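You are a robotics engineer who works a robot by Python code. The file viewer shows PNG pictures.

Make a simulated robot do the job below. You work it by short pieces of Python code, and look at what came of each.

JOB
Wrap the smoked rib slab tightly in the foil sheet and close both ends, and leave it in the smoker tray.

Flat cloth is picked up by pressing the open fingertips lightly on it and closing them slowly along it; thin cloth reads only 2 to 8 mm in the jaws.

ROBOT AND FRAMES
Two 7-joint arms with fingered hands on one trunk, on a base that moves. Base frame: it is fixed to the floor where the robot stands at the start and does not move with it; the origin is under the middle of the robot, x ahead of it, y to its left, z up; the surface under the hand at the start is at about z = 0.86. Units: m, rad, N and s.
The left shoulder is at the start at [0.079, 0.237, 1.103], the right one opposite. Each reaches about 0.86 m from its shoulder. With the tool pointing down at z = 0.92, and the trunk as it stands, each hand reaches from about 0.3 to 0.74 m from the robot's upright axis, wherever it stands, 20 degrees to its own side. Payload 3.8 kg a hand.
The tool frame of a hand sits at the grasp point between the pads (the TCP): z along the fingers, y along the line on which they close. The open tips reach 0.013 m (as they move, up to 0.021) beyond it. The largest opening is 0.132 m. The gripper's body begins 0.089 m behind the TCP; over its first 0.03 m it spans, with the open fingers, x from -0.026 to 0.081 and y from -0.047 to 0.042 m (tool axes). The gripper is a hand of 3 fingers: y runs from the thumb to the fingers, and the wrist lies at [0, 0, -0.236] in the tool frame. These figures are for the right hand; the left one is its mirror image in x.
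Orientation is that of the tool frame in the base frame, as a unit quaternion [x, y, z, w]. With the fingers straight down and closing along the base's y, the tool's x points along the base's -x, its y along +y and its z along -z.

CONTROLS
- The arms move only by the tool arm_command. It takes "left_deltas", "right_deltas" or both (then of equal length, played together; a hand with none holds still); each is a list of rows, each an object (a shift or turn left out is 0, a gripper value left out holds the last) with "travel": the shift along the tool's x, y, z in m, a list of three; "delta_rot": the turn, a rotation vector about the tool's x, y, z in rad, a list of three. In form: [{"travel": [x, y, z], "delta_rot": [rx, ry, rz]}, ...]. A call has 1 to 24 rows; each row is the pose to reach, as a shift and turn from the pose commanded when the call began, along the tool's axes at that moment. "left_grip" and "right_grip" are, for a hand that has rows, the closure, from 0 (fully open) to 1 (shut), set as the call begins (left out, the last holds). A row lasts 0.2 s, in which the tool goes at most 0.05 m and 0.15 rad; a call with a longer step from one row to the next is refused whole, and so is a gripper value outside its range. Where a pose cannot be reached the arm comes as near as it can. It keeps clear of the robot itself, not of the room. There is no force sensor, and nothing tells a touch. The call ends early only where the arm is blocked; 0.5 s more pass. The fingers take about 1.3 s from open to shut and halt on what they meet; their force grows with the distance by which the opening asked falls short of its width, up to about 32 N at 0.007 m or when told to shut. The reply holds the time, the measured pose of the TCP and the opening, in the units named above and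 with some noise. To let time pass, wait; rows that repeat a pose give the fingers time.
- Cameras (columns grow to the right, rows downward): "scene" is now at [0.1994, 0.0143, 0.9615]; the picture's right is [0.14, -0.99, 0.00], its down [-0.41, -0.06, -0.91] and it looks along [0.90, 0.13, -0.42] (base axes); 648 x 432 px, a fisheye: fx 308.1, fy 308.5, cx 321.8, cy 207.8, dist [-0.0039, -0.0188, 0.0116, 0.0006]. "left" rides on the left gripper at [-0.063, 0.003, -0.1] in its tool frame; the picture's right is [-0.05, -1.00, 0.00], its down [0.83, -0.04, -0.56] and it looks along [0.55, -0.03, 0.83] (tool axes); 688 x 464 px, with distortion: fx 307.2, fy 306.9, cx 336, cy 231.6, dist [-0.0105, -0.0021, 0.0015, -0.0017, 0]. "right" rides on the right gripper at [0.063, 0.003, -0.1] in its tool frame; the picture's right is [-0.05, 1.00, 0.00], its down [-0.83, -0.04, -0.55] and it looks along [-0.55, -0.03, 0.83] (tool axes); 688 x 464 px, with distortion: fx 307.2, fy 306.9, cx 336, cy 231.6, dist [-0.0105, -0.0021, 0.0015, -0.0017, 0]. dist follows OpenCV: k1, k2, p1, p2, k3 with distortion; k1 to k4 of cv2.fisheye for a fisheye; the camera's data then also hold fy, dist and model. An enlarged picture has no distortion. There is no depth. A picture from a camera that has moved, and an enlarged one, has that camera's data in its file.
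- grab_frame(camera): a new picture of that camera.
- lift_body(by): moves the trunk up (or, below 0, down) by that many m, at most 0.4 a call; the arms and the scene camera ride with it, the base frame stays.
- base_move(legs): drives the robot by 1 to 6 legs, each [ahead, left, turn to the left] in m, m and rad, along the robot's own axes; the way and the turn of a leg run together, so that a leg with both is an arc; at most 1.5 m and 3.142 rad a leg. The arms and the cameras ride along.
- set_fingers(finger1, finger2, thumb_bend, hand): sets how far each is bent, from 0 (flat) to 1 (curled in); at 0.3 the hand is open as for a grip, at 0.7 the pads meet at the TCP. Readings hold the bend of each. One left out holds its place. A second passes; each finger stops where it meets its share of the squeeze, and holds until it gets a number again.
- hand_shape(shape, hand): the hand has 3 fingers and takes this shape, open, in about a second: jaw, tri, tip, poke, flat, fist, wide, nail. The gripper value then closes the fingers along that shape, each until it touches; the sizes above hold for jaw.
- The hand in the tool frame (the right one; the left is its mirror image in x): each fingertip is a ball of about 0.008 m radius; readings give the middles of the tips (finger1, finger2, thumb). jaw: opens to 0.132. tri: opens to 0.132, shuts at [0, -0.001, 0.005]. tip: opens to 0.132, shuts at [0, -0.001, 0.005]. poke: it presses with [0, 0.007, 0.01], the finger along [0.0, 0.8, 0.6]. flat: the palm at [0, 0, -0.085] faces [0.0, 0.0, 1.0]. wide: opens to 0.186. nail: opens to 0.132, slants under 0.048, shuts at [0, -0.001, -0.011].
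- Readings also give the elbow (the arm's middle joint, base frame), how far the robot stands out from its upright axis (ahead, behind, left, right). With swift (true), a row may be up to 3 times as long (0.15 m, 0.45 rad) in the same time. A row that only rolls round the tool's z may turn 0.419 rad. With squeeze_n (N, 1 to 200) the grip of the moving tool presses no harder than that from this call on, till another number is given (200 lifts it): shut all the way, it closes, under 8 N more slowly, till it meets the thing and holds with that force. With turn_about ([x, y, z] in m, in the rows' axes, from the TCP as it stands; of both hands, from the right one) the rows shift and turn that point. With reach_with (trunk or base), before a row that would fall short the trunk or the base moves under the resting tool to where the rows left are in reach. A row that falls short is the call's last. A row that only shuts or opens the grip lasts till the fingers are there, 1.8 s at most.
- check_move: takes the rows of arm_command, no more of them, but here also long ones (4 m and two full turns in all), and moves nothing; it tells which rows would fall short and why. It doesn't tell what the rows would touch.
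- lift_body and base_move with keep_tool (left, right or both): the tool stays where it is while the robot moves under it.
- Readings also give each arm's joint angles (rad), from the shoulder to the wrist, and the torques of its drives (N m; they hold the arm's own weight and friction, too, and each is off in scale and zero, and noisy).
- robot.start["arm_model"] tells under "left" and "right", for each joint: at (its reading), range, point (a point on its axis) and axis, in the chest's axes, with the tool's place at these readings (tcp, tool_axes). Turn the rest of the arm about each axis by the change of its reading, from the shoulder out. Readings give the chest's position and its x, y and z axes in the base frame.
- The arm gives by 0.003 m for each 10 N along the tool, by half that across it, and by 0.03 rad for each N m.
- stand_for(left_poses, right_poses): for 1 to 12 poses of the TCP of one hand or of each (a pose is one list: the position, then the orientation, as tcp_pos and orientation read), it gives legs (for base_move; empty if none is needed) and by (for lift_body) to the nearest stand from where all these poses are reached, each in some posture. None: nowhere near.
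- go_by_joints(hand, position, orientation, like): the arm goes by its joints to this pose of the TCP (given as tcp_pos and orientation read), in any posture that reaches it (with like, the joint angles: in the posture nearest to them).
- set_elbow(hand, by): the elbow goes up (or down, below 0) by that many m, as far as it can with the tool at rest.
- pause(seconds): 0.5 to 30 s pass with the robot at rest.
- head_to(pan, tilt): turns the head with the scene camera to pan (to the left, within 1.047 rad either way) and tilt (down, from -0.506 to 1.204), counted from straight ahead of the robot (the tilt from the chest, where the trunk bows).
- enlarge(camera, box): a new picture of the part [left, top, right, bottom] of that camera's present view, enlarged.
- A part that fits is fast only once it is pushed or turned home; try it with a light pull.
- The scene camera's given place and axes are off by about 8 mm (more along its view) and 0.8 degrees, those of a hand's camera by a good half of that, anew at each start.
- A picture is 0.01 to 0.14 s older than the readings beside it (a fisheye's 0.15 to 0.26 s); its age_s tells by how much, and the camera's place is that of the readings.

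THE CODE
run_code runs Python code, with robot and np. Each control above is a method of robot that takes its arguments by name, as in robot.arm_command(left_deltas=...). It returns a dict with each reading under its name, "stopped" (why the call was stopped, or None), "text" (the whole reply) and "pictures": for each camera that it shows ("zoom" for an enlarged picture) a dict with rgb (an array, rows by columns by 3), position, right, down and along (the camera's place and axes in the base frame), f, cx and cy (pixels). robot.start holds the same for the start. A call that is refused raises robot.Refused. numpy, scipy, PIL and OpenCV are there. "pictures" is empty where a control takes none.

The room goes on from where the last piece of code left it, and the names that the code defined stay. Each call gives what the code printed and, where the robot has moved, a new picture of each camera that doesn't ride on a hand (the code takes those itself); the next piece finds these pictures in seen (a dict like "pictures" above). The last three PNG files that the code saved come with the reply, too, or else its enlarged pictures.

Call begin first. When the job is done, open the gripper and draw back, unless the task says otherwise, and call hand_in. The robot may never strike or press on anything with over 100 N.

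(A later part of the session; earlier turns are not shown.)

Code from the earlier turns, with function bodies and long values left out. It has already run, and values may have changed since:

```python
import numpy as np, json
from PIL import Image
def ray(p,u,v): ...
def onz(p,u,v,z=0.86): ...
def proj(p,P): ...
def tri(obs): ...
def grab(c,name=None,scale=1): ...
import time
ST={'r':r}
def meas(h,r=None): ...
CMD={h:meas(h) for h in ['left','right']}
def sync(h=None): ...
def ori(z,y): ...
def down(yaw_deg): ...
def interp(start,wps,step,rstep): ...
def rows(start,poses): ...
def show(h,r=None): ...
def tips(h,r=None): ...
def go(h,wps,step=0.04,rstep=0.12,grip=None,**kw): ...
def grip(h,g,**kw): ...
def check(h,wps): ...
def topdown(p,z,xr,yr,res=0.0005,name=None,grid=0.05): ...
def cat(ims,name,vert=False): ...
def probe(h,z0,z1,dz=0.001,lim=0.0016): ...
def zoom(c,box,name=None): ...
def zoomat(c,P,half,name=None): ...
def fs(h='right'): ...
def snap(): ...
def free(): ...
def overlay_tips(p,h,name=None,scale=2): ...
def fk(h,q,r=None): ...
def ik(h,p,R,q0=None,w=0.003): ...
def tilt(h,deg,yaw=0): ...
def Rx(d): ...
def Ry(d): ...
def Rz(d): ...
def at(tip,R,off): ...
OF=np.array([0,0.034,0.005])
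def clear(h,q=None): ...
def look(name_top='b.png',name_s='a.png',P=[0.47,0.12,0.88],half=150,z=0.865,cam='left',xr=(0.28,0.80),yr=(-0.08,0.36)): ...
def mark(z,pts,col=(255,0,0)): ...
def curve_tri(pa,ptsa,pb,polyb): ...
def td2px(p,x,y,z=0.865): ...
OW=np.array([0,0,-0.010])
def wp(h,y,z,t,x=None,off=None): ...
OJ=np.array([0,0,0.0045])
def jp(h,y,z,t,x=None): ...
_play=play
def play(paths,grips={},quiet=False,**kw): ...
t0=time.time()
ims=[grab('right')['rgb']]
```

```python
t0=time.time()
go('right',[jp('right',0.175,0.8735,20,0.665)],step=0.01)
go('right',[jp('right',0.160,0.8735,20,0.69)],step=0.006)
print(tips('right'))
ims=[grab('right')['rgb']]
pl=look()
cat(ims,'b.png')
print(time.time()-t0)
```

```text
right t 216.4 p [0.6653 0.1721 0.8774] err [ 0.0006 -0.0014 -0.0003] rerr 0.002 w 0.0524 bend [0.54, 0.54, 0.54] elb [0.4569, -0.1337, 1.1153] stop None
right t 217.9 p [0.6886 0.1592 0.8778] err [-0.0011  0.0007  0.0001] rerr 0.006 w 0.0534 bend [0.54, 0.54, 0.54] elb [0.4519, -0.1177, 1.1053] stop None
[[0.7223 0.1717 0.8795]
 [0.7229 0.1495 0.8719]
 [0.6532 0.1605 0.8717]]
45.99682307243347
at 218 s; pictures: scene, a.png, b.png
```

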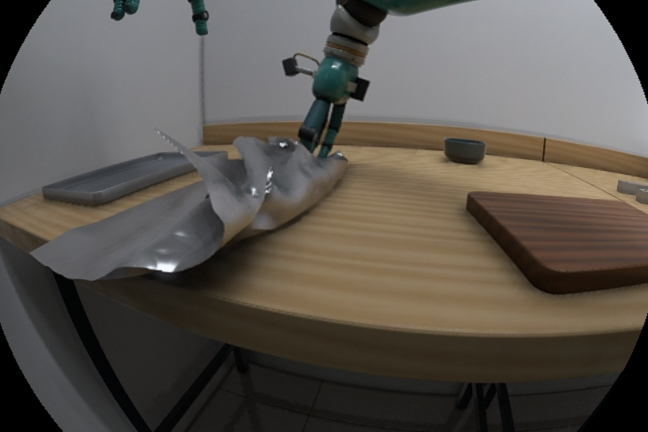

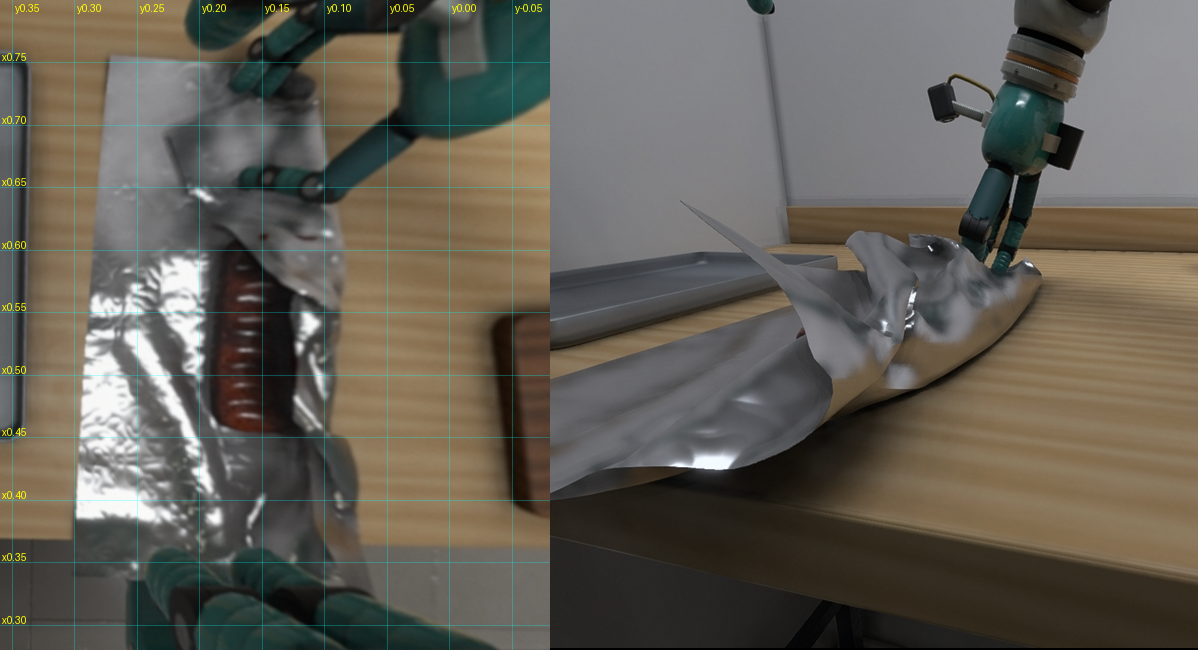

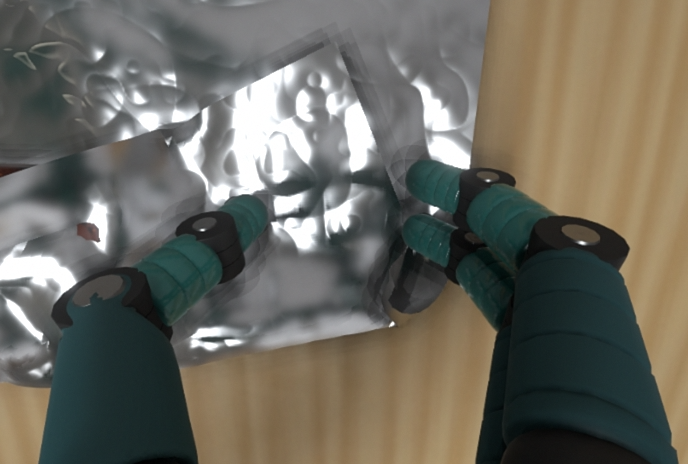

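```python
t0=time.time()
go('right',[jp('right',0.15,0.90,20,0.68),jp('right',0.125,0.90,15,0.675)],step=0.02)
go('right',[jp('right',0.122,0.873,15,0.675)],step=0.008)
go('right',[jp('right',0.12,0.91,15,0.675),jp('right',0.03,0.96,30,0.60),jp('right',0.04,0.95,40,0.41)],step=0.04)
pr=grab('right','b.png')
pl=look()
print(time.time()-t0)
```

```text
right t 219.2 p [0.6729 0.1228 0.9021] err [-0.0018 -0.001  -0.0022] rerr 0.009 w 0.0528 bend [0.54, 0.54, 0.54] elb [0.4596, -0.1647, 1.138] stop None
right t 220.3 p [0.6731 0.1207 0.878 ] err [-0.0016 -0.0001  0.0007] rerr 0.011 w 0.0526 bend [0.54, 0.54, 0.54] elb [0.4613, -0.1703, 1.1227] stop None
right t 222.9 p [0.4084 0.0346 0.9534] err [-0.0014 -0.0025 -0.    ] rerr 0.003 w 0.0522 bend [0.54, 0.54, 0.54] elb [0.3979, -0.4103, 1.1903] stop None
56.70816612243652
at 223 s; pictures: scene, b.png, a.png
```

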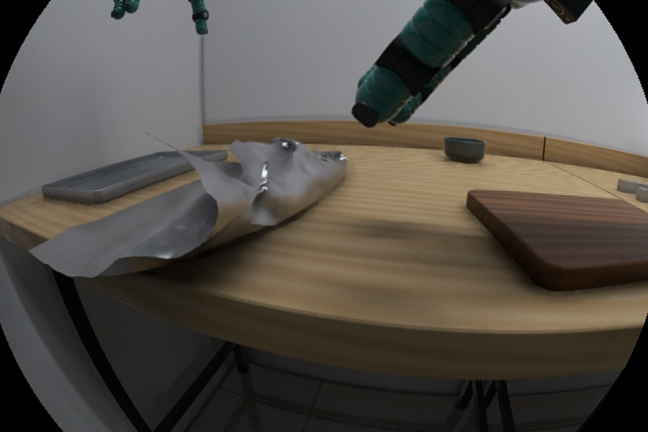

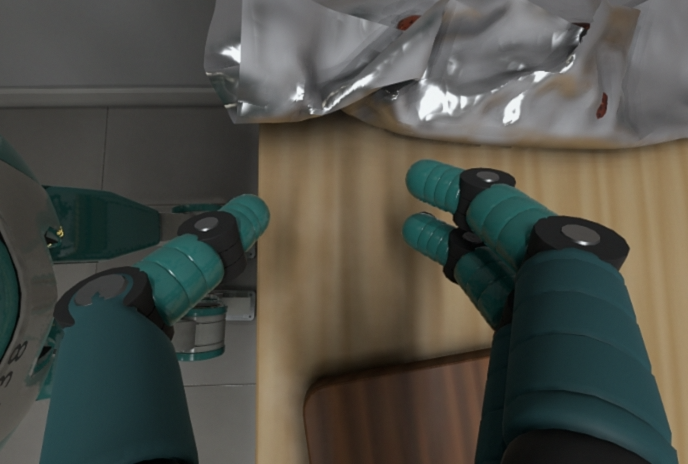

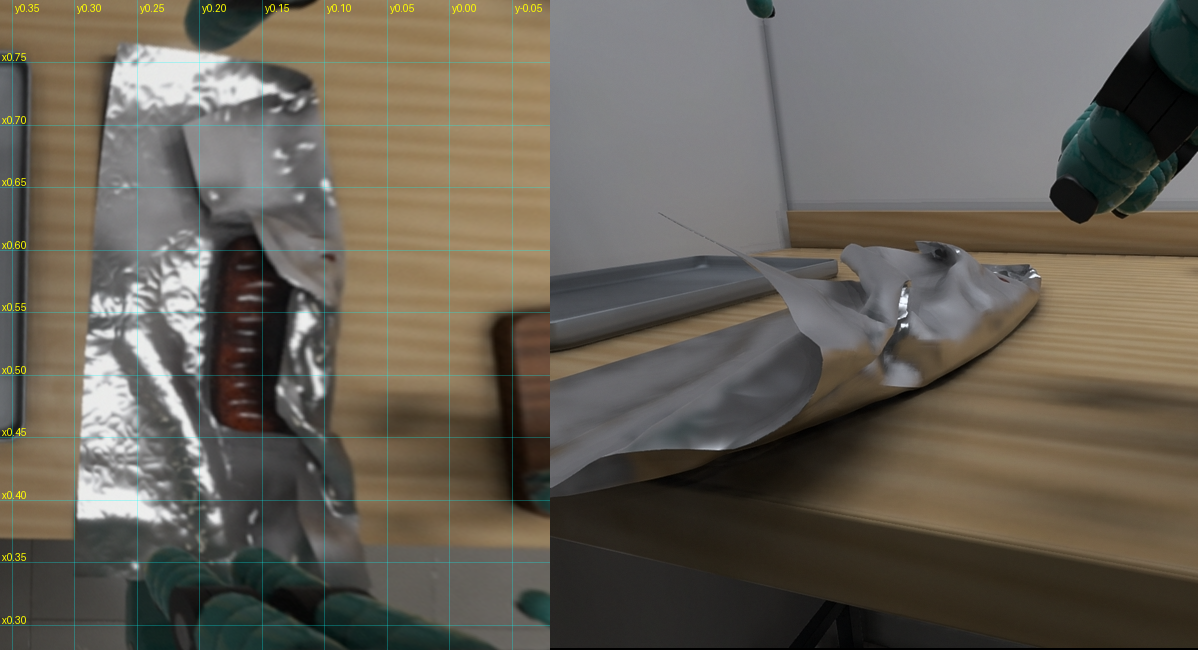

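```python
t0=time.time()
X=0.404
go('right',[jp('right',0.085,0.925,40,X)],step=0.03)
go('right',[jp('right',0.125,0.922,35,X),jp('right',0.15,0.905,28,X),jp('right',0.163,0.887,22,X),jp('right',0.166,0.874,20,X)],step=0.012)
print(tips('right'))
ims=[grab('right')['rgb']]
pl=look()
cat(ims,'b.png')
print(time.time()-t0)
```

```text
right t 223.7 p [0.4035 0.0801 0.9287] err [-0.0003 -0.002   0.0003] rerr 0.005 w 0.0522 bend [0.54, 0.54, 0.54] elb [0.4325, -0.3585, 1.1778] stop None
right t 226.2 p [0.4032 0.1629 0.8775] err [-0.0005 -0.0016 -0.0007] rerr 0.006 w 0.0528 bend [0.54, 0.54, 0.54] elb [0.451, -0.1951, 1.1923] stop None
[[0.4368 0.1755 0.8794]
 [0.438  0.1532 0.8715]
 [0.3689 0.1645 0.871 ]]
66.6165075302124
at 227 s; pictures: scene, a.png, b.png
```

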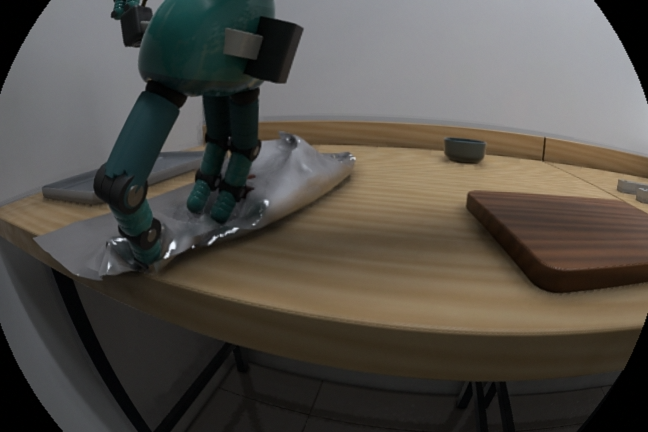

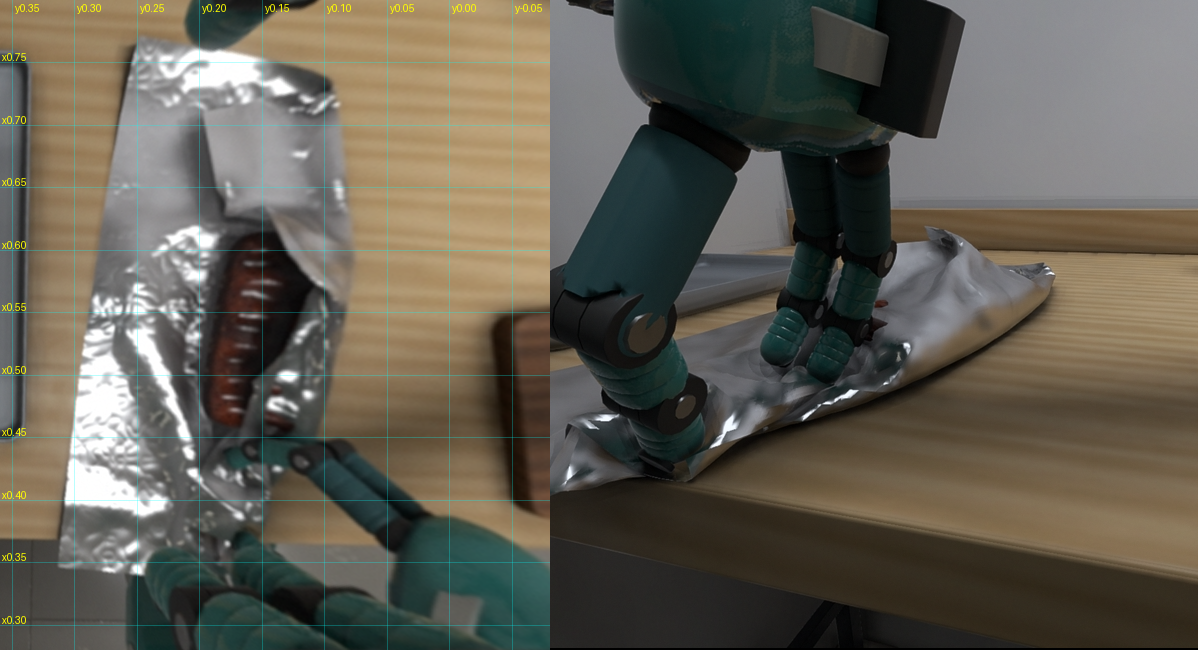

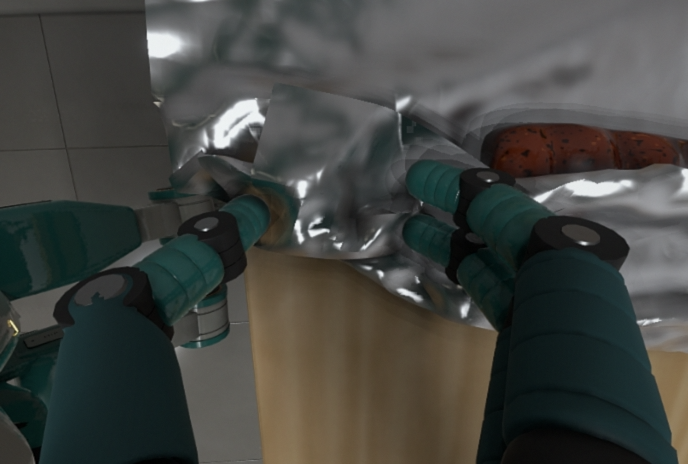

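```python
t0=time.time()
go('right',[jp('right',0.16,0.91,20,X),jp('right',0.07,0.95,35,0.47),jp('right',0.05,0.935,40,0.555)],step=0.035)
ims=[grab('right')['rgb']]
pl=look(name_s='c.png')
X=0.555
go('right',[jp('right',0.085,0.912,40,X),jp('right',0.115,0.916,35,X),jp('right',0.14,0.911,25,X),jp('right',0.15,0.904,18,X)],step=0.012)
print(tips('right'))
ims.append(grab('right')['rgb'])
pl=look()
cat(ims,'b.png')
print(time.time()-t0)
```

```text
right t 229.1 p [0.5553 0.0461 0.9385] err [ 0.0005 -0.001   0.0001] rerr 0.006 w 0.0521 bend [0.54, 0.54, 0.54] elb [0.4329, -0.3814, 1.1345] stop None
right t 231.9 p [0.5537 0.1502 0.9064] err [-0.001   0.0016 -0.0019] rerr 0.008 w 0.0524 bend [0.54, 0.54, 0.54] elb [0.4598, -0.2096, 1.1683] stop None
[[0.5874 0.1628 0.9077]
 [0.5875 0.1405 0.9002]
 [0.5193 0.1517 0.9001]]
43.61154794692993
at 232 s; pictures: scene, c.png, a.png, b.png
```

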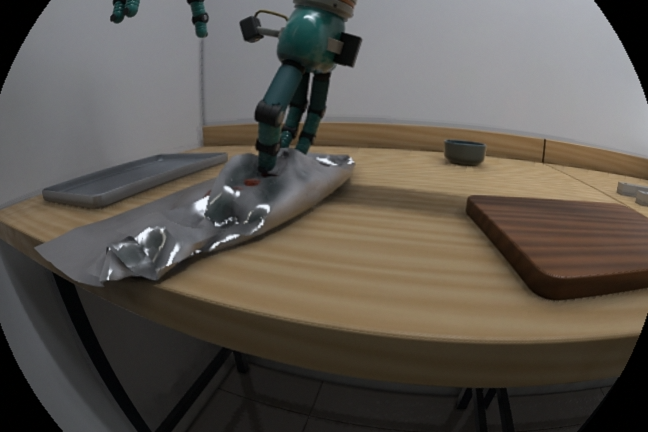

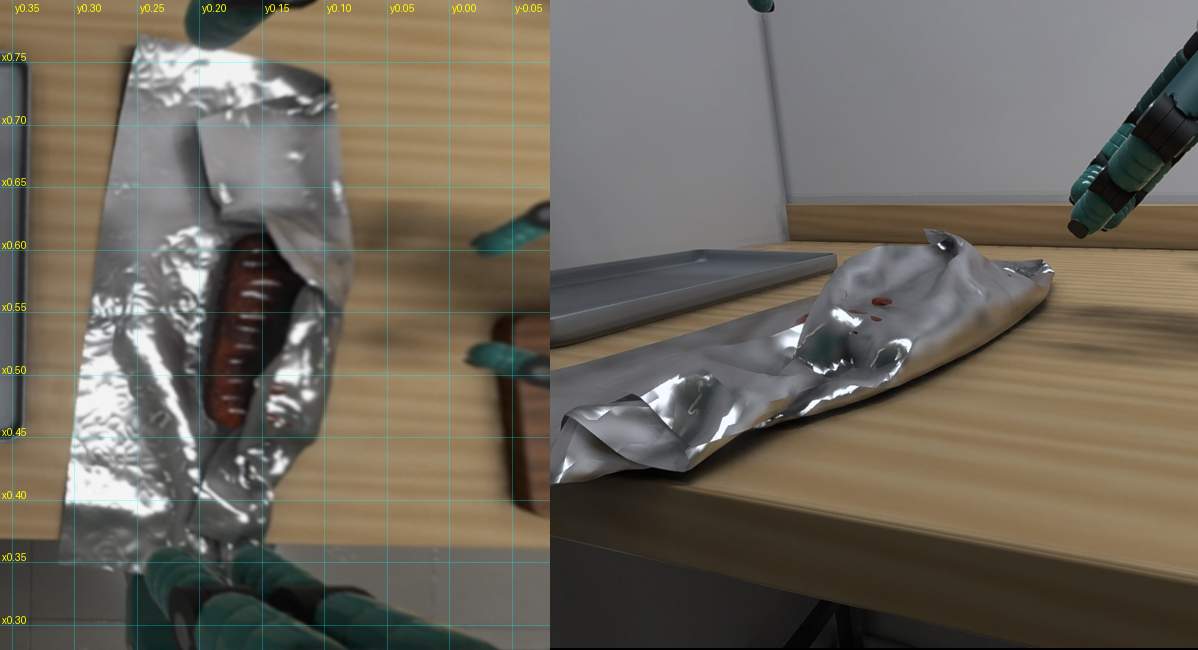

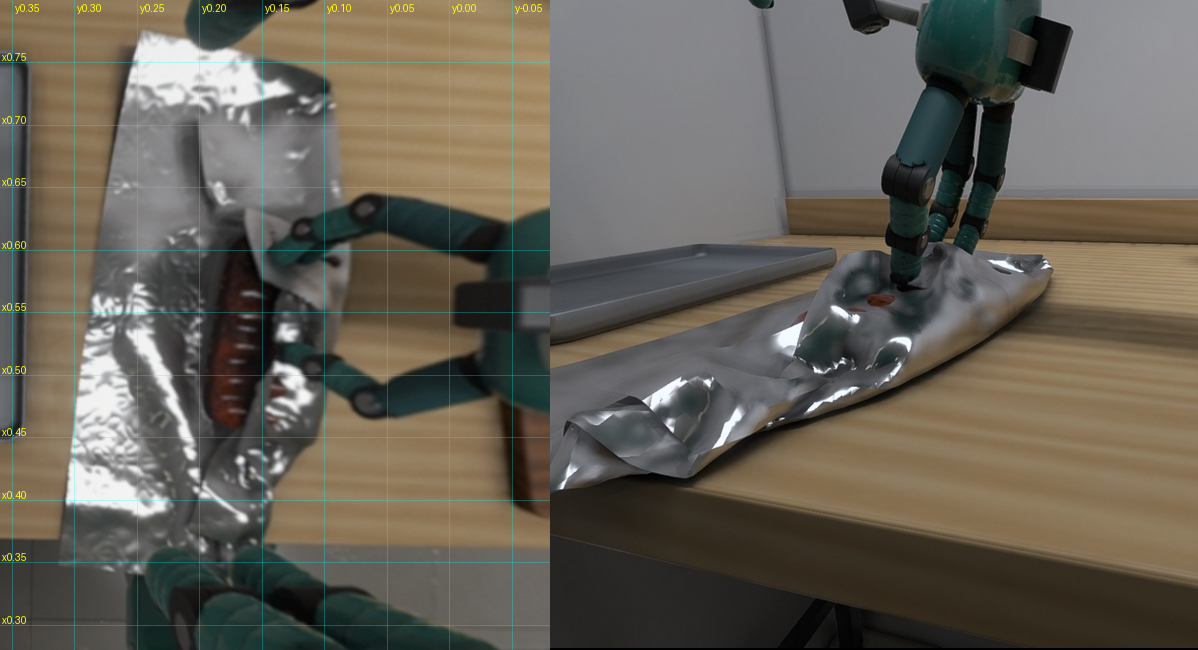

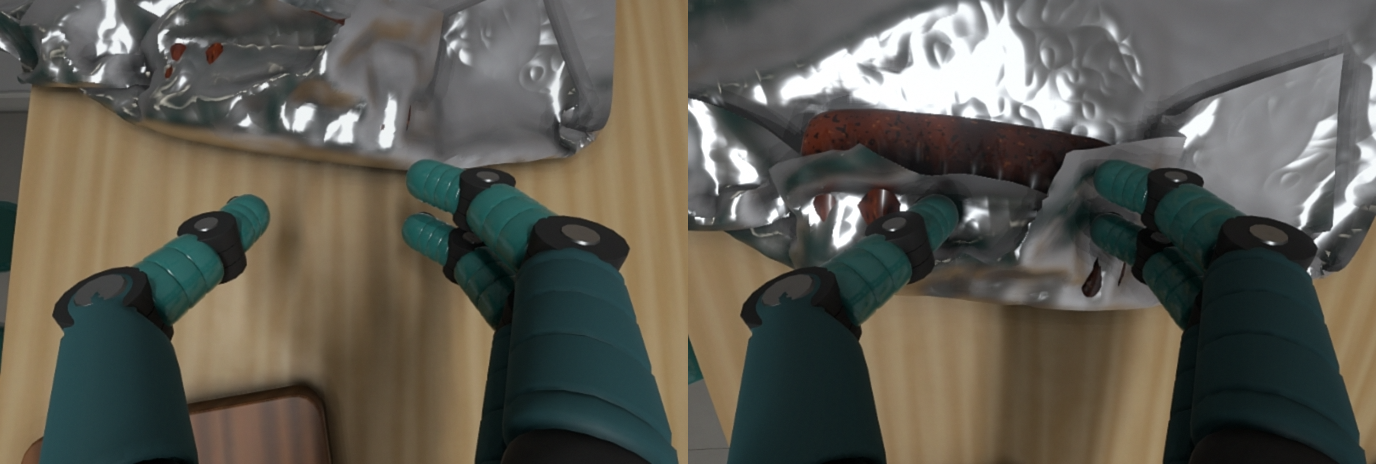

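```python
t0=time.time()
PL_top=pl
RL=Rx(-40)*down(90)
for tp in [[0.68,0.31,0.92],[0.68,0.25,0.872],[0.53,0.3,0.872],[0.36,0.32,0.85]]:
    P,R=at(tp,RL,OF);q,e1,e2,pts=ik('left',P,R);print(tp,q.round(2),round(e1,4),round(e2,3),'elb',pts[3],clear('left',q))
go('left',[([0.60,0.29,1.04],Rx(-20)*down(120))],grip=0.6,rstep=0.145);print(clear('left'))
go('left',[at([0.66,0.31,0.925],RL,OF)],rstep=0.145);print(clear('left'))
pl=grab('left','b.png',1.5)
print(time.time()-t0)
```

```text
[0.68, 0.31, 0.92] [ 1.63  1.19 -0.8   0.99 -1.07  1.64 -1.33] 0.0001 0.0 elb [0.3866 0.4522 1.0701] 0.148
[0.68, 0.25, 0.872] [ 1.55  1.13 -0.8   1.14 -1.11  1.48 -1.23] 0.0001 0.0 elb [0.3906 0.4449 1.0418] 0.155
[0.53, 0.3, 0.872] [ 1.49  1.73 -1.13  1.81 -0.73  1.13 -1.32] 0.0001 0.0 elb [0.2554 0.5357 1.1293] 0.064
[0.36, 0.32, 0.85] [ 2.38  2.31 -2.16  2.31 -0.92  1.13 -1.36] 0.0001 0.0 elb [0.0851 0.5484 1.1195] 0.052
left t 234.1 p [0.5995 0.2911 1.0398] err [-0.0005  0.0011 -0.0002] rerr 0.006 w 0.0497 bend [0.55, 0.55, 0.55] elb [0.3416, 0.4828, 1.1555] stop None
0.118
left t 235.7 p [0.6599 0.2882 0.9512] err [-0.0001  0.001   0.0005] rerr 0.006 w 0.0521 bend [0.54, 0.54, 0.54] elb [0.3656, 0.4728, 1.0884] stop None
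0.126
68.27451872825623
at 236 s; pictures: scene, b.png
```

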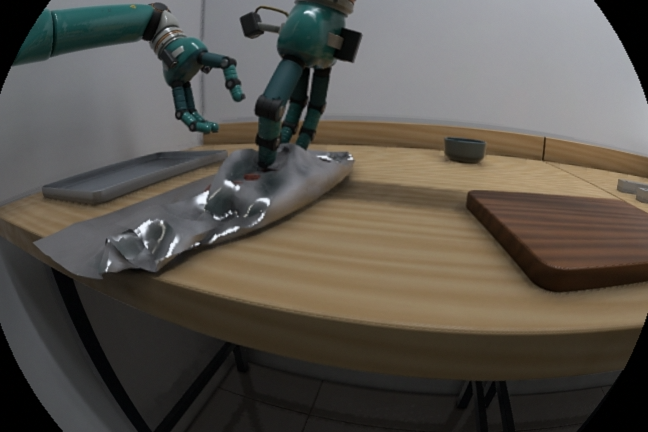

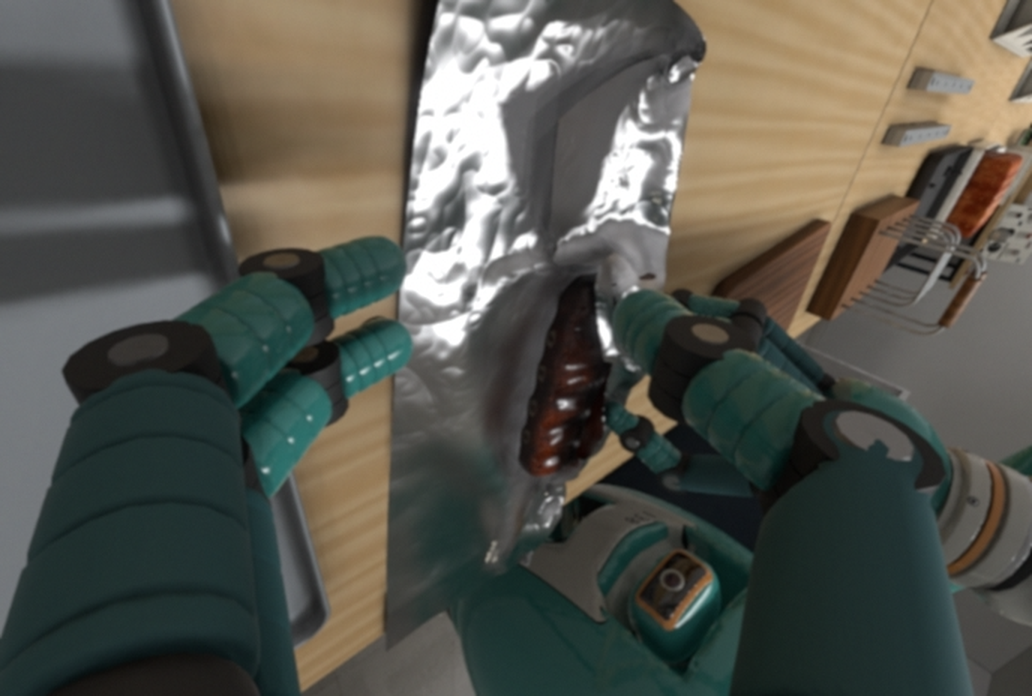

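```python
t0=time.time()
RL2=Rz(-10)*Rx(-38)*down(90)
check('left',[at([0.73,0.285,0.90],RL2,OF),at([0.73,0.28,0.871],RL2,OF),at([0.725,0.23,0.871],RL2,OF)])
go('left',[at([0.73,0.285,0.90],RL2,OF),at([0.73,0.282,0.872],RL2,OF)],step=0.025)
pl2=grab('left','b.png',1.5)
print(tips('left'))
print(time.time()-t0)
```

```text
left hand would fall short: row 1 (row 1: the arm is stretched; short by 0.005 m and 0.0 rad; another posture of the arm reaches the last pose; with reach_with the robot looks for a place from which the rows are in reach)
left fingertips at the last pose, as now bent (base frame): [[0.736, 0.228, 0.872], [0.712, 0.232, 0.872], [0.715, 0.177, 0.915]]
left t 237.7 p [0.7201 0.2623 0.9265] err [-0.0058  0.0037  0.0296] rerr 0.007 w 0.0521 bend [0.54, 0.54, 0.54] elb [0.4547, 0.3296, 1.0977] stop None
SHORT: ['left hand out of reach, approached as far as the arm can: row 4 (row 4: the arm is stretched; short by 0.004 m and 0.0 rad)']
[[0.7357 0.2841 0.9015]
 [0.7121 0.2879 0.9011]
 [0.716  0.2324 0.9442]]
51.32675766944885
at 238 s; pictures: scene, b.png
```

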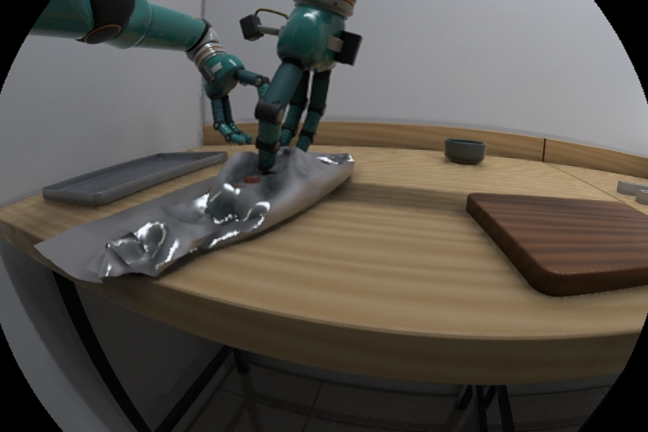

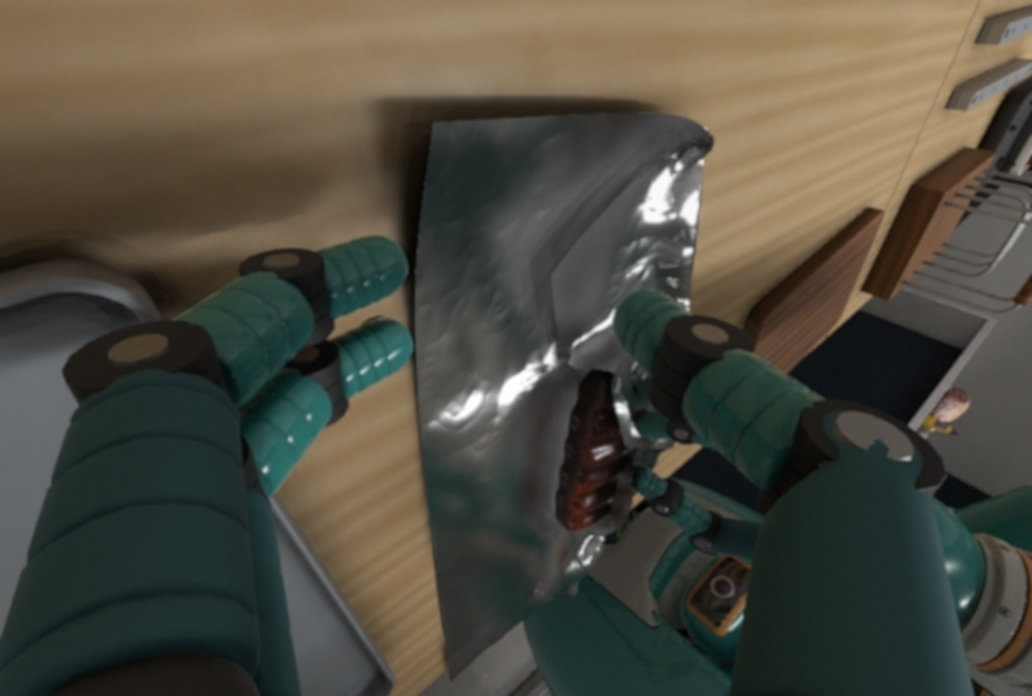

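```python
u=td2px(PL_top,0.771,0.249)
print(u,tri([(PL_top,*u),(pl2,434/1.5,123/1.5)]))
im=Image.fromarray(PL_top['rgb']).crop((int(u[0])-60,int(u[1])-40,int(u[0])+40,int(u[1])+60)).resize((600,600),Image.LANCZOS);im.save('a.png')
for z in (0.862,0.87,0.88): print(z,[onz(pl2,a/1.5,b/1.5,z)[:2].round(3) for a,b in [(434,123),(420,200),(414,280),(415,360)]],[onz(PL_top,*td2px(PL_top,a,b),z)[:2].round(3) for a,b in [(0.771,0.249),(0.72,0.258),(0.67,0.268),(0.62,0.277)]])
```

```text
[536.3799 167.6735] (array([0.7626, 0.2504, 0.8793]), [0.0037, 0.0037])
0.862 [array([0.758, 0.237]), array([0.736, 0.247]), array([0.708, 0.256]), array([0.673, 0.263])] [array([0.773, 0.248]), array([0.722, 0.257]), array([0.671, 0.267]), array([0.621, 0.276])]
0.87 [array([0.76 , 0.241]), array([0.739, 0.251]), array([0.713, 0.259]), array([0.68 , 0.266])] [array([0.767, 0.251]), array([0.717, 0.26 ]), array([0.668, 0.27 ]), array([0.619, 0.278])]
0.88 [array([0.763, 0.247]), array([0.743, 0.256]), array([0.719, 0.263]), array([0.688, 0.27 ])] [array([0.76 , 0.254]), array([0.712, 0.263]), array([0.664, 0.273]), array([0.616, 0.281])]
at 238 s; pictures: a.png
```

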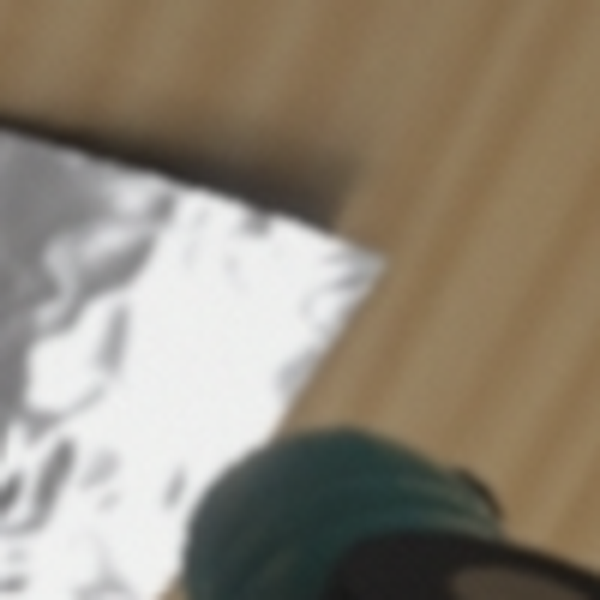

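```python
t0=time.time()
cR=CMD['right']
ST['r']=robot.base_move(legs=[[0.04,0.0,0.0]],keep_tool='both');sync();print(ST['r']['stopped'],ST['r']['robot x, y, heading'],meas('right')[0],cR[0])
RL2=Rz(-14)*Rx(-38)*down(90)
go('left',[at([0.748,0.28,0.885],RL2,OF),at([0.748,0.272,0.8705],RL2,OF)],step=0.015)
ims=[grab('left')['rgb']]
go('left',[at([0.744,0.252,0.870],RL2,OF)],step=0.005)
print(tips('left'))
ims.append(grab('left')['rgb']);cat(ims,'b.png')
print(time.time()-t0)
```

```text
None [0.0986, -0.002, -0.003] [0.553  0.1489 0.907 ] [0.5547 0.1486 0.9083]
left t 242.0 p [0.7429 0.2482 0.8954] err [ 0.0006 -0.0008  0.    ] rerr 0.005 w 0.0521 bend [0.54, 0.54, 0.54] elb [0.4795, 0.3712, 1.0714] stop None
left t 243.5 p [0.7398 0.2289 0.8948] err [ 0.0015 -0.0001 -0.0001] rerr 0.004 w 0.0521 bend [0.54, 0.54, 0.54] elb [0.4746, 0.377, 1.0674] stop None
[[0.7571 0.2493 0.8697]
 [0.7339 0.255  0.8694]
 [0.7333 0.1994 0.9126]]
116.38463258743286
at 244 s; pictures: scene, b.png
```

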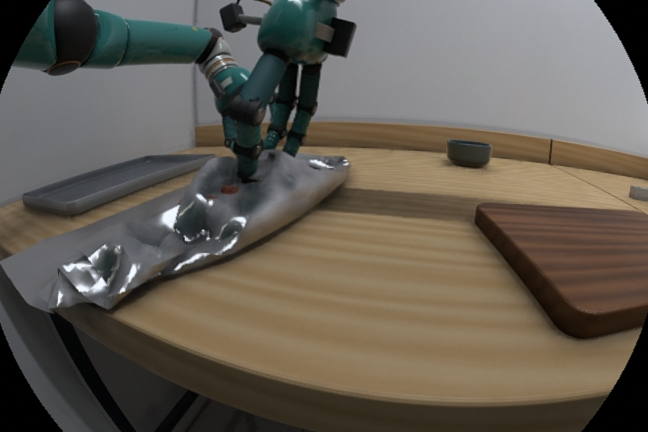

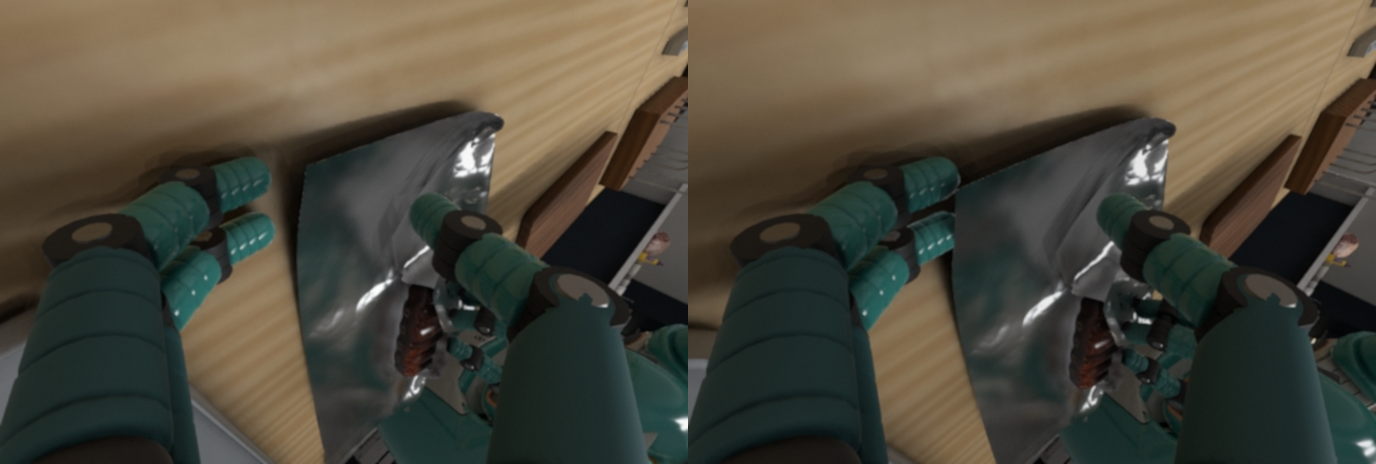

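```python
t0=time.time()
go('left',[at([0.740,0.237,0.8703],RL2,OF)],step=0.005)
ims=[zoomat('left',[0.74,0.24,0.87],160)['rgb']]
ims.append(grab('left')['rgb']);cat(ims,'b.png')
print(time.time()-t0)
```

```text
left t 244.8 p [0.7349 0.2117 0.8963] err [ 0.0006 -0.0023  0.0011] rerr 0.005 w 0.0521 bend [0.54, 0.54, 0.54] elb [0.4712, 0.3887, 1.0673] stop None
27.573644876480103
at 245 s; pictures: scene, b.png
```

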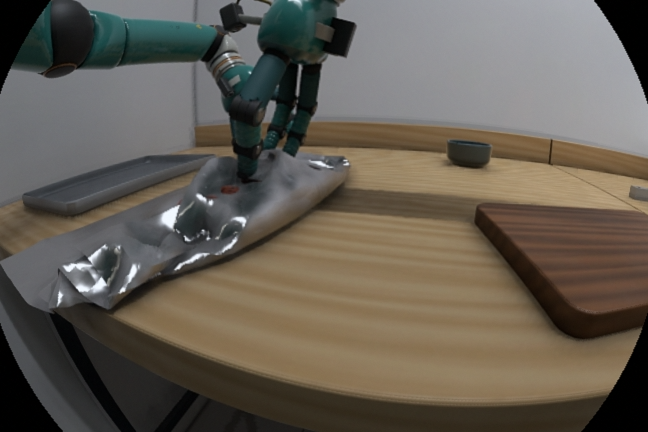

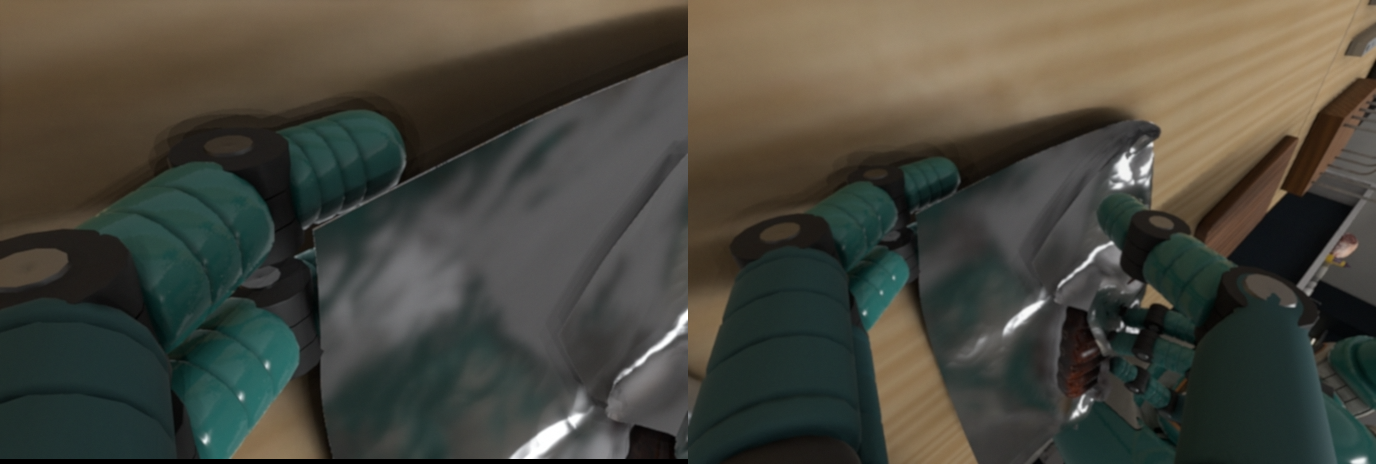

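```python
t0=time.time()
go('left',[at([0.735,0.232,0.8703],RL2,OF),at([0.70,0.235,0.8703],RL2,OF)],step=0.008)
ims=[grab('left')['rgb'],grab('right')['rgb']];cat(ims,'b.png')
print(time.time()-t0)
```

```text
left t 246.4 p [0.6952 0.212  0.8958] err [0.0009 0.     0.0006] rerr 0.005 w 0.0521 bend [0.54, 0.54, 0.54] elb [0.4438, 0.4354, 1.0626] stop None
27.93853449821472
at 246 s; pictures: scene, b.png
```

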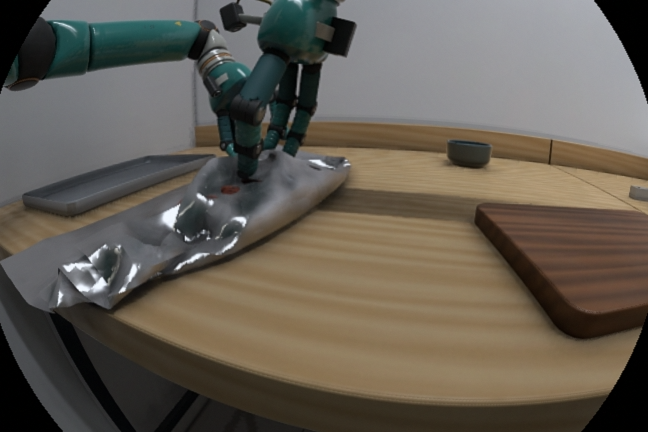

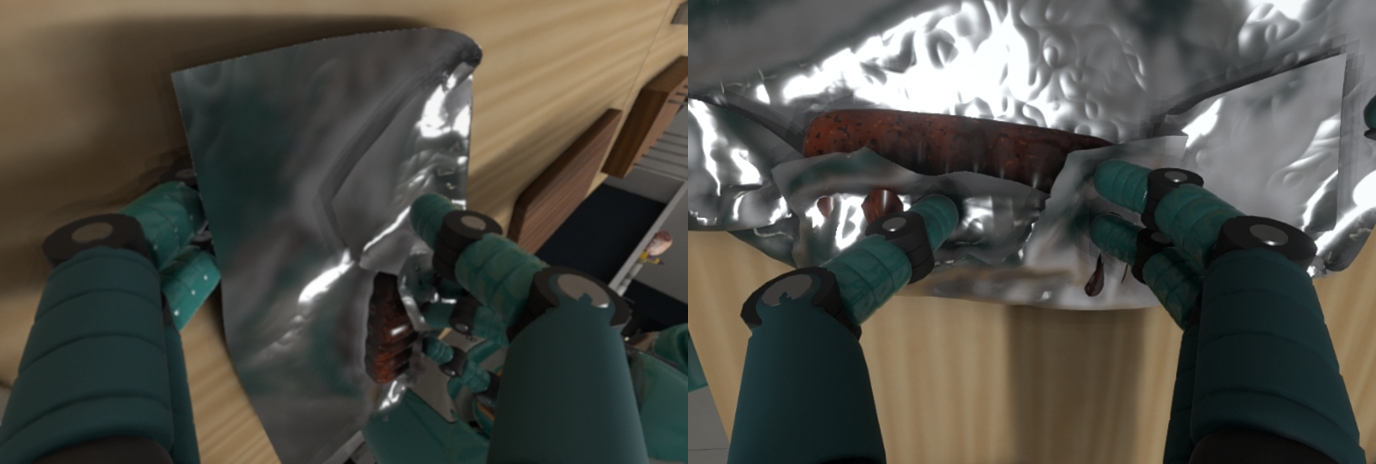

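```python
t0=time.time()
Rh=Ry(-8)*tilt('right',50)
play({'right':interp(CMD['right'],[at([0.555,0.146,0.9055],Rh,OJ)],0.01,0.08),'left':interp(CMD['left'],[at([0.63,0.243,0.871],RL2,OF)],0.01,0.1)})
print(tips('right'),clear('left'),clear('right'))
ST['r']=robot.base_move(legs=[[-0.08,0.0,0.0]],keep_tool='both');sync();print(ST['r']['stopped'],ST['r']['robot x, y, heading'])
show('left');show('right');print(clear('left'),clear('right'))
ims=[grab('left')['rgb'],grab('right')['rgb']];cat(ims,'b.png')
print(time.time()-t0)
```

```text
right t 248.6 p [0.5545 0.1429 0.9087] err [-0.0001  0.0003  0.0003] rerr 0.005 w 0.0527 bend [0.54, 0.54, 0.54] elb [0.4972, -0.3262, 1.1275] stop None
left t 248.6 p [0.6251 0.2204 0.896 ] err [0.0008 0.0004 0.0001] rerr 0.005 w 0.0519 bend [0.54, 0.54, 0.54] elb [0.3902, 0.4879, 1.0712] stop None
[[0.5871 0.1539 0.9192]
 [0.5903 0.1385 0.9008]
 [0.5205 0.1465 0.9012]] 0.112 0.15
None [0.0195, -0.0035, 0.002]
left t 250.9 p [0.626  0.2211 0.8953] err [0. 0. 0.] rerr 0.000 w 0.0519 bend [0.54, 0.54, 0.54] elb [0.3685, 0.4213, 1.0649] stop None
right t 250.9 p [0.5543 0.143  0.9087] err [0. 0. 0.] rerr 0.000 w 0.0527 bend [0.54, 0.54, 0.54] elb [0.4226, -0.3137, 1.0935] stop None
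0.175 0.141
65.1123378276825
at 251 s; pictures: scene, b.png
```

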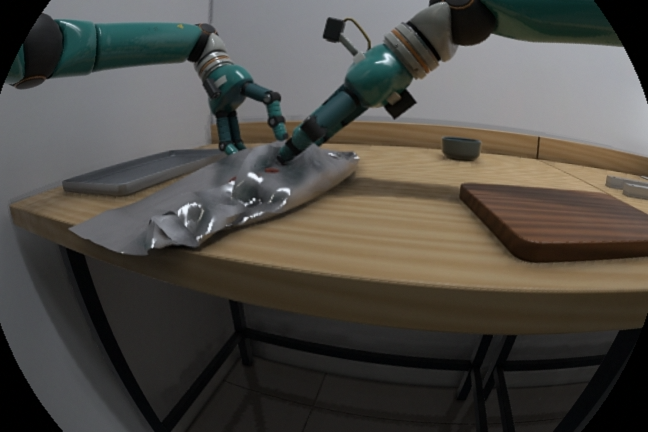

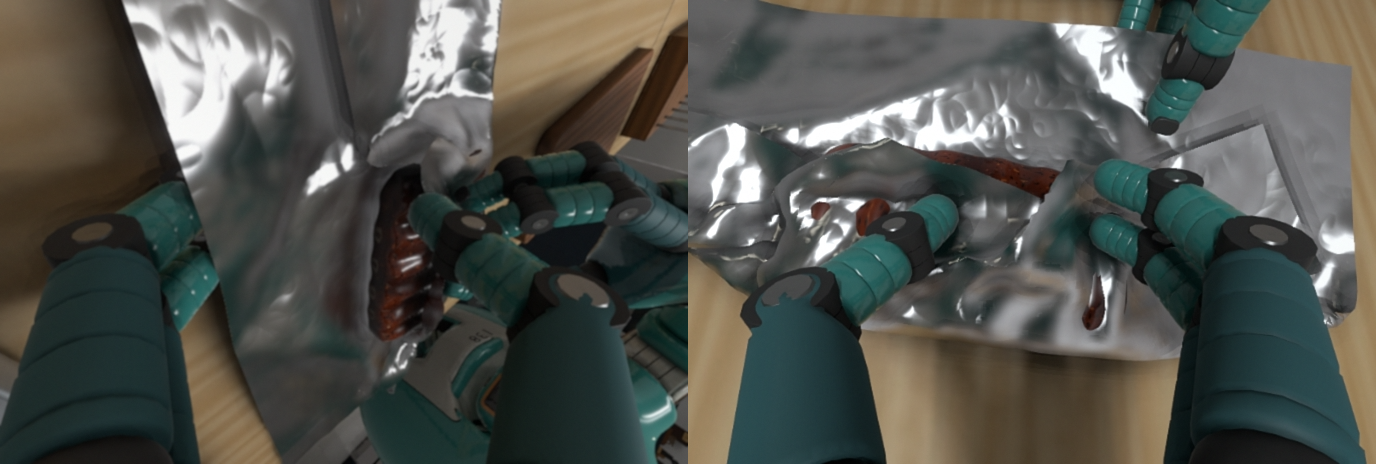

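```python
t0=time.time()
RL3=Rz(-8)*Rx(-40)*down(90)
go('left',[at([0.545,0.255,0.8715],RL3,OF)],step=0.012);print(clear('left'))
ims=[grab('right')['rgb']]
go('left',[at([0.543,0.252,0.887],RL3,OF),at([0.541,0.241,0.905],RL3,OF),at([0.539,0.224,0.918],RL3,OF),at([0.537,0.208,0.922],RL3,OF)],step=0.011);print(clear('left'))
ims.append(grab('right')['rgb']);cat(ims,'b.png')
cat([zoomat('scene',[0.47,0.18,0.89],130)['rgb'],grab('left')['rgb']],'a.png')
print(time.time()-t0)
```

```text
left t 253.0 p [0.5402 0.2317 0.897 ] err [-0.0016 -0.0007 -0.0002] rerr 0.003 w 0.0519 bend [0.54, 0.54, 0.54] elb [0.289, 0.5064, 1.0755] stop None
0.096
left t 255.2 p [0.5327 0.1851 0.9483] err [-0.0011 -0.0003  0.0006] rerr 0.003 w 0.0519 bend [0.54, 0.54, 0.54] elb [0.304, 0.4939, 1.0895] stop None
0.107
50.87194561958313
at 255 s; pictures: scene, b.png, a.png
```

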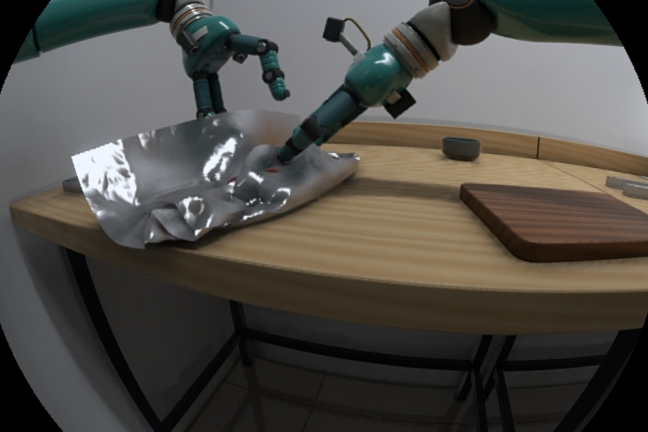

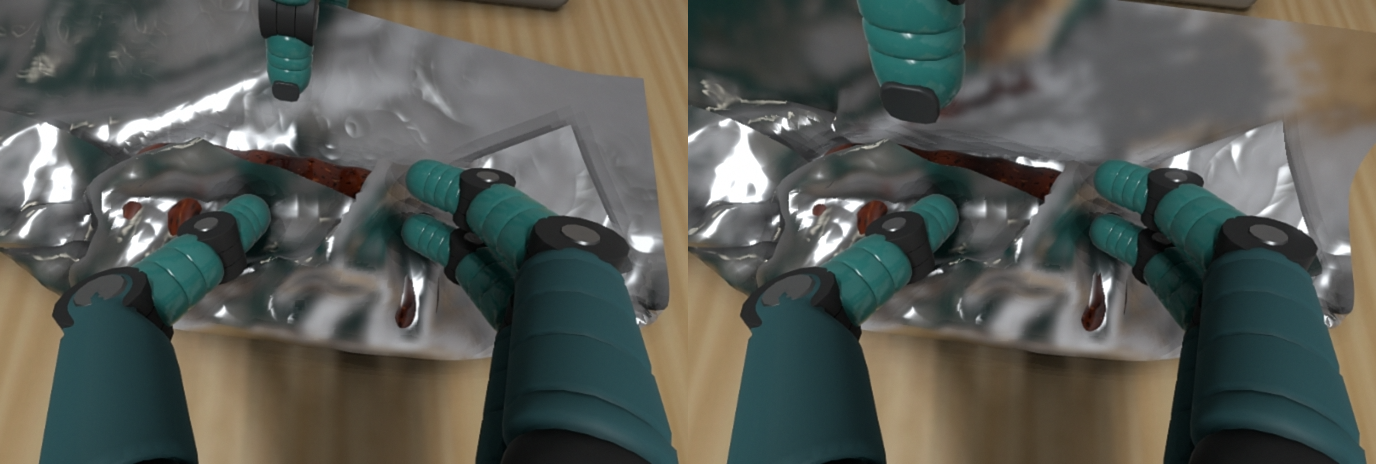

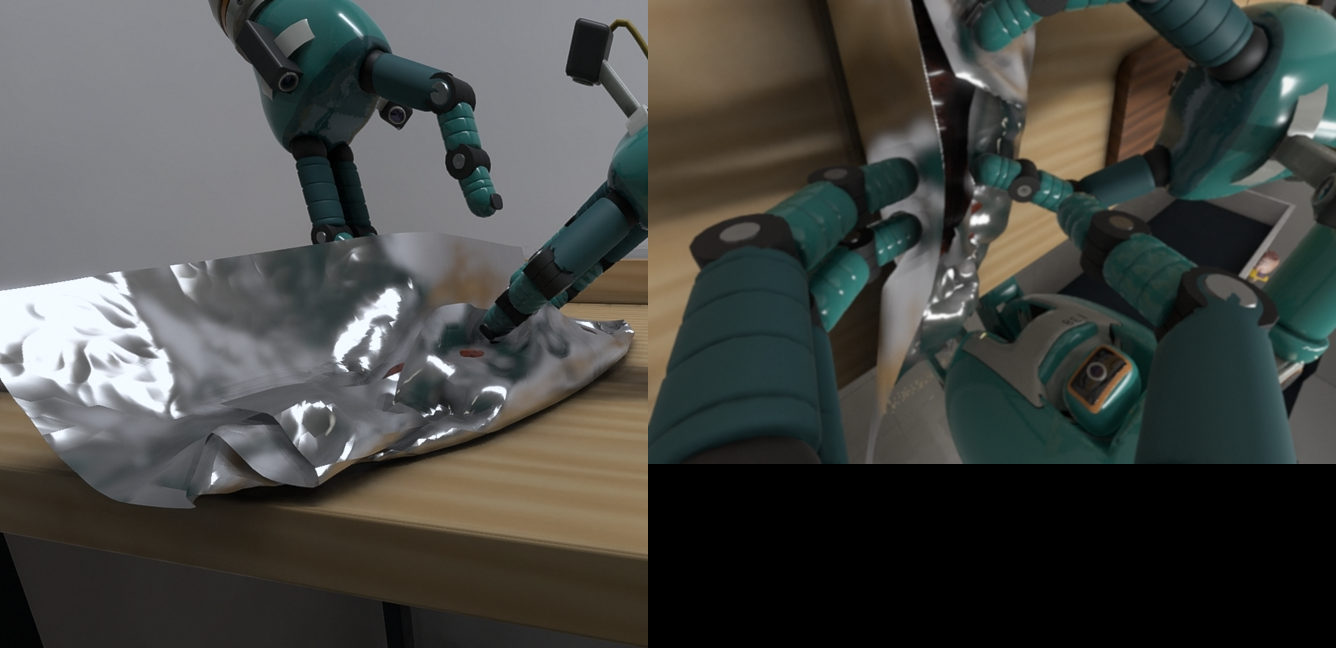

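```python
t0=time.time()
YAW=-7
def LW(t): return Rz(YAW)*Ry(-2)*tilt('left',t)
def lp(v,z,t,s=0.0,off=None):   # v: lateral offset from the packet's centre line (left +), s: along it
    P=np.array([0.533,0.151,0])+Rz(YAW).apply([s,v,0]);P[2]=z
    return at(P,LW(t),OW if off is None else off)
go('left',[at([0.55,0.262,0.925],Rz(-8)*Rx(-30)*down(90),OF)],step=0.03);print(clear('left'))
ST['r']=robot.set_elbow(hand='left',by=0.06);show('left');print(clear('left'))
for w in [lp(0.125,0.95,35),lp(0.12,0.90,42)]:
    q,e1,e2,pts=ik('left',*w);print(q.round(2),e1,e2,pts[3],clear('left',q))
check('left',[lp(0.125,0.95,35),lp(0.12,0.90,42),lp(0.05,0.92,42),lp(0.0,0.90,20)])
cat([zoomat('scene',[0.47,0.18,0.89],130)['rgb'],grab('right')['rgb']],'a.png')
print(time.time()-t0)
```

```text
left t 256.2 p [0.5454 0.2354 0.9461] err [-0.0008  0.0001 -0.0002] rerr 0.006 w 0.0519 bend [0.54, 0.54, 0.54] elb [0.3036, 0.4937, 1.1038] stop None
0.108
left t 257.8 p [0.5457 0.2361 0.9455] err [-0.0005  0.0008 -0.0008] rerr 0.004 w 0.0519 bend [0.54, 0.54, 0.54] elb [0.2958, 0.4879, 1.1592] stop None
0.113
[ 1.8   1.53 -1.26  1.54 -0.82  1.35 -2.9 ] 4.771244059309813e-05 0.00023401984830101122 [0.2763 0.5059 1.1336] 0.094
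[ 1.44  1.46 -0.95  1.51 -0.84  1.33 -2.97] 9.54370492083771e-05 0.00046938063956754794 [0.2756 0.5119 1.0783] 0.088
every row is in reach
left fingertips at the last pose, as now bent (base frame): [[0.565, 0.131, 0.891], [0.568, 0.153, 0.883], [0.498, 0.151, 0.886]]
33.14580774307251
at 258 s; pictures: scene, a.png
```

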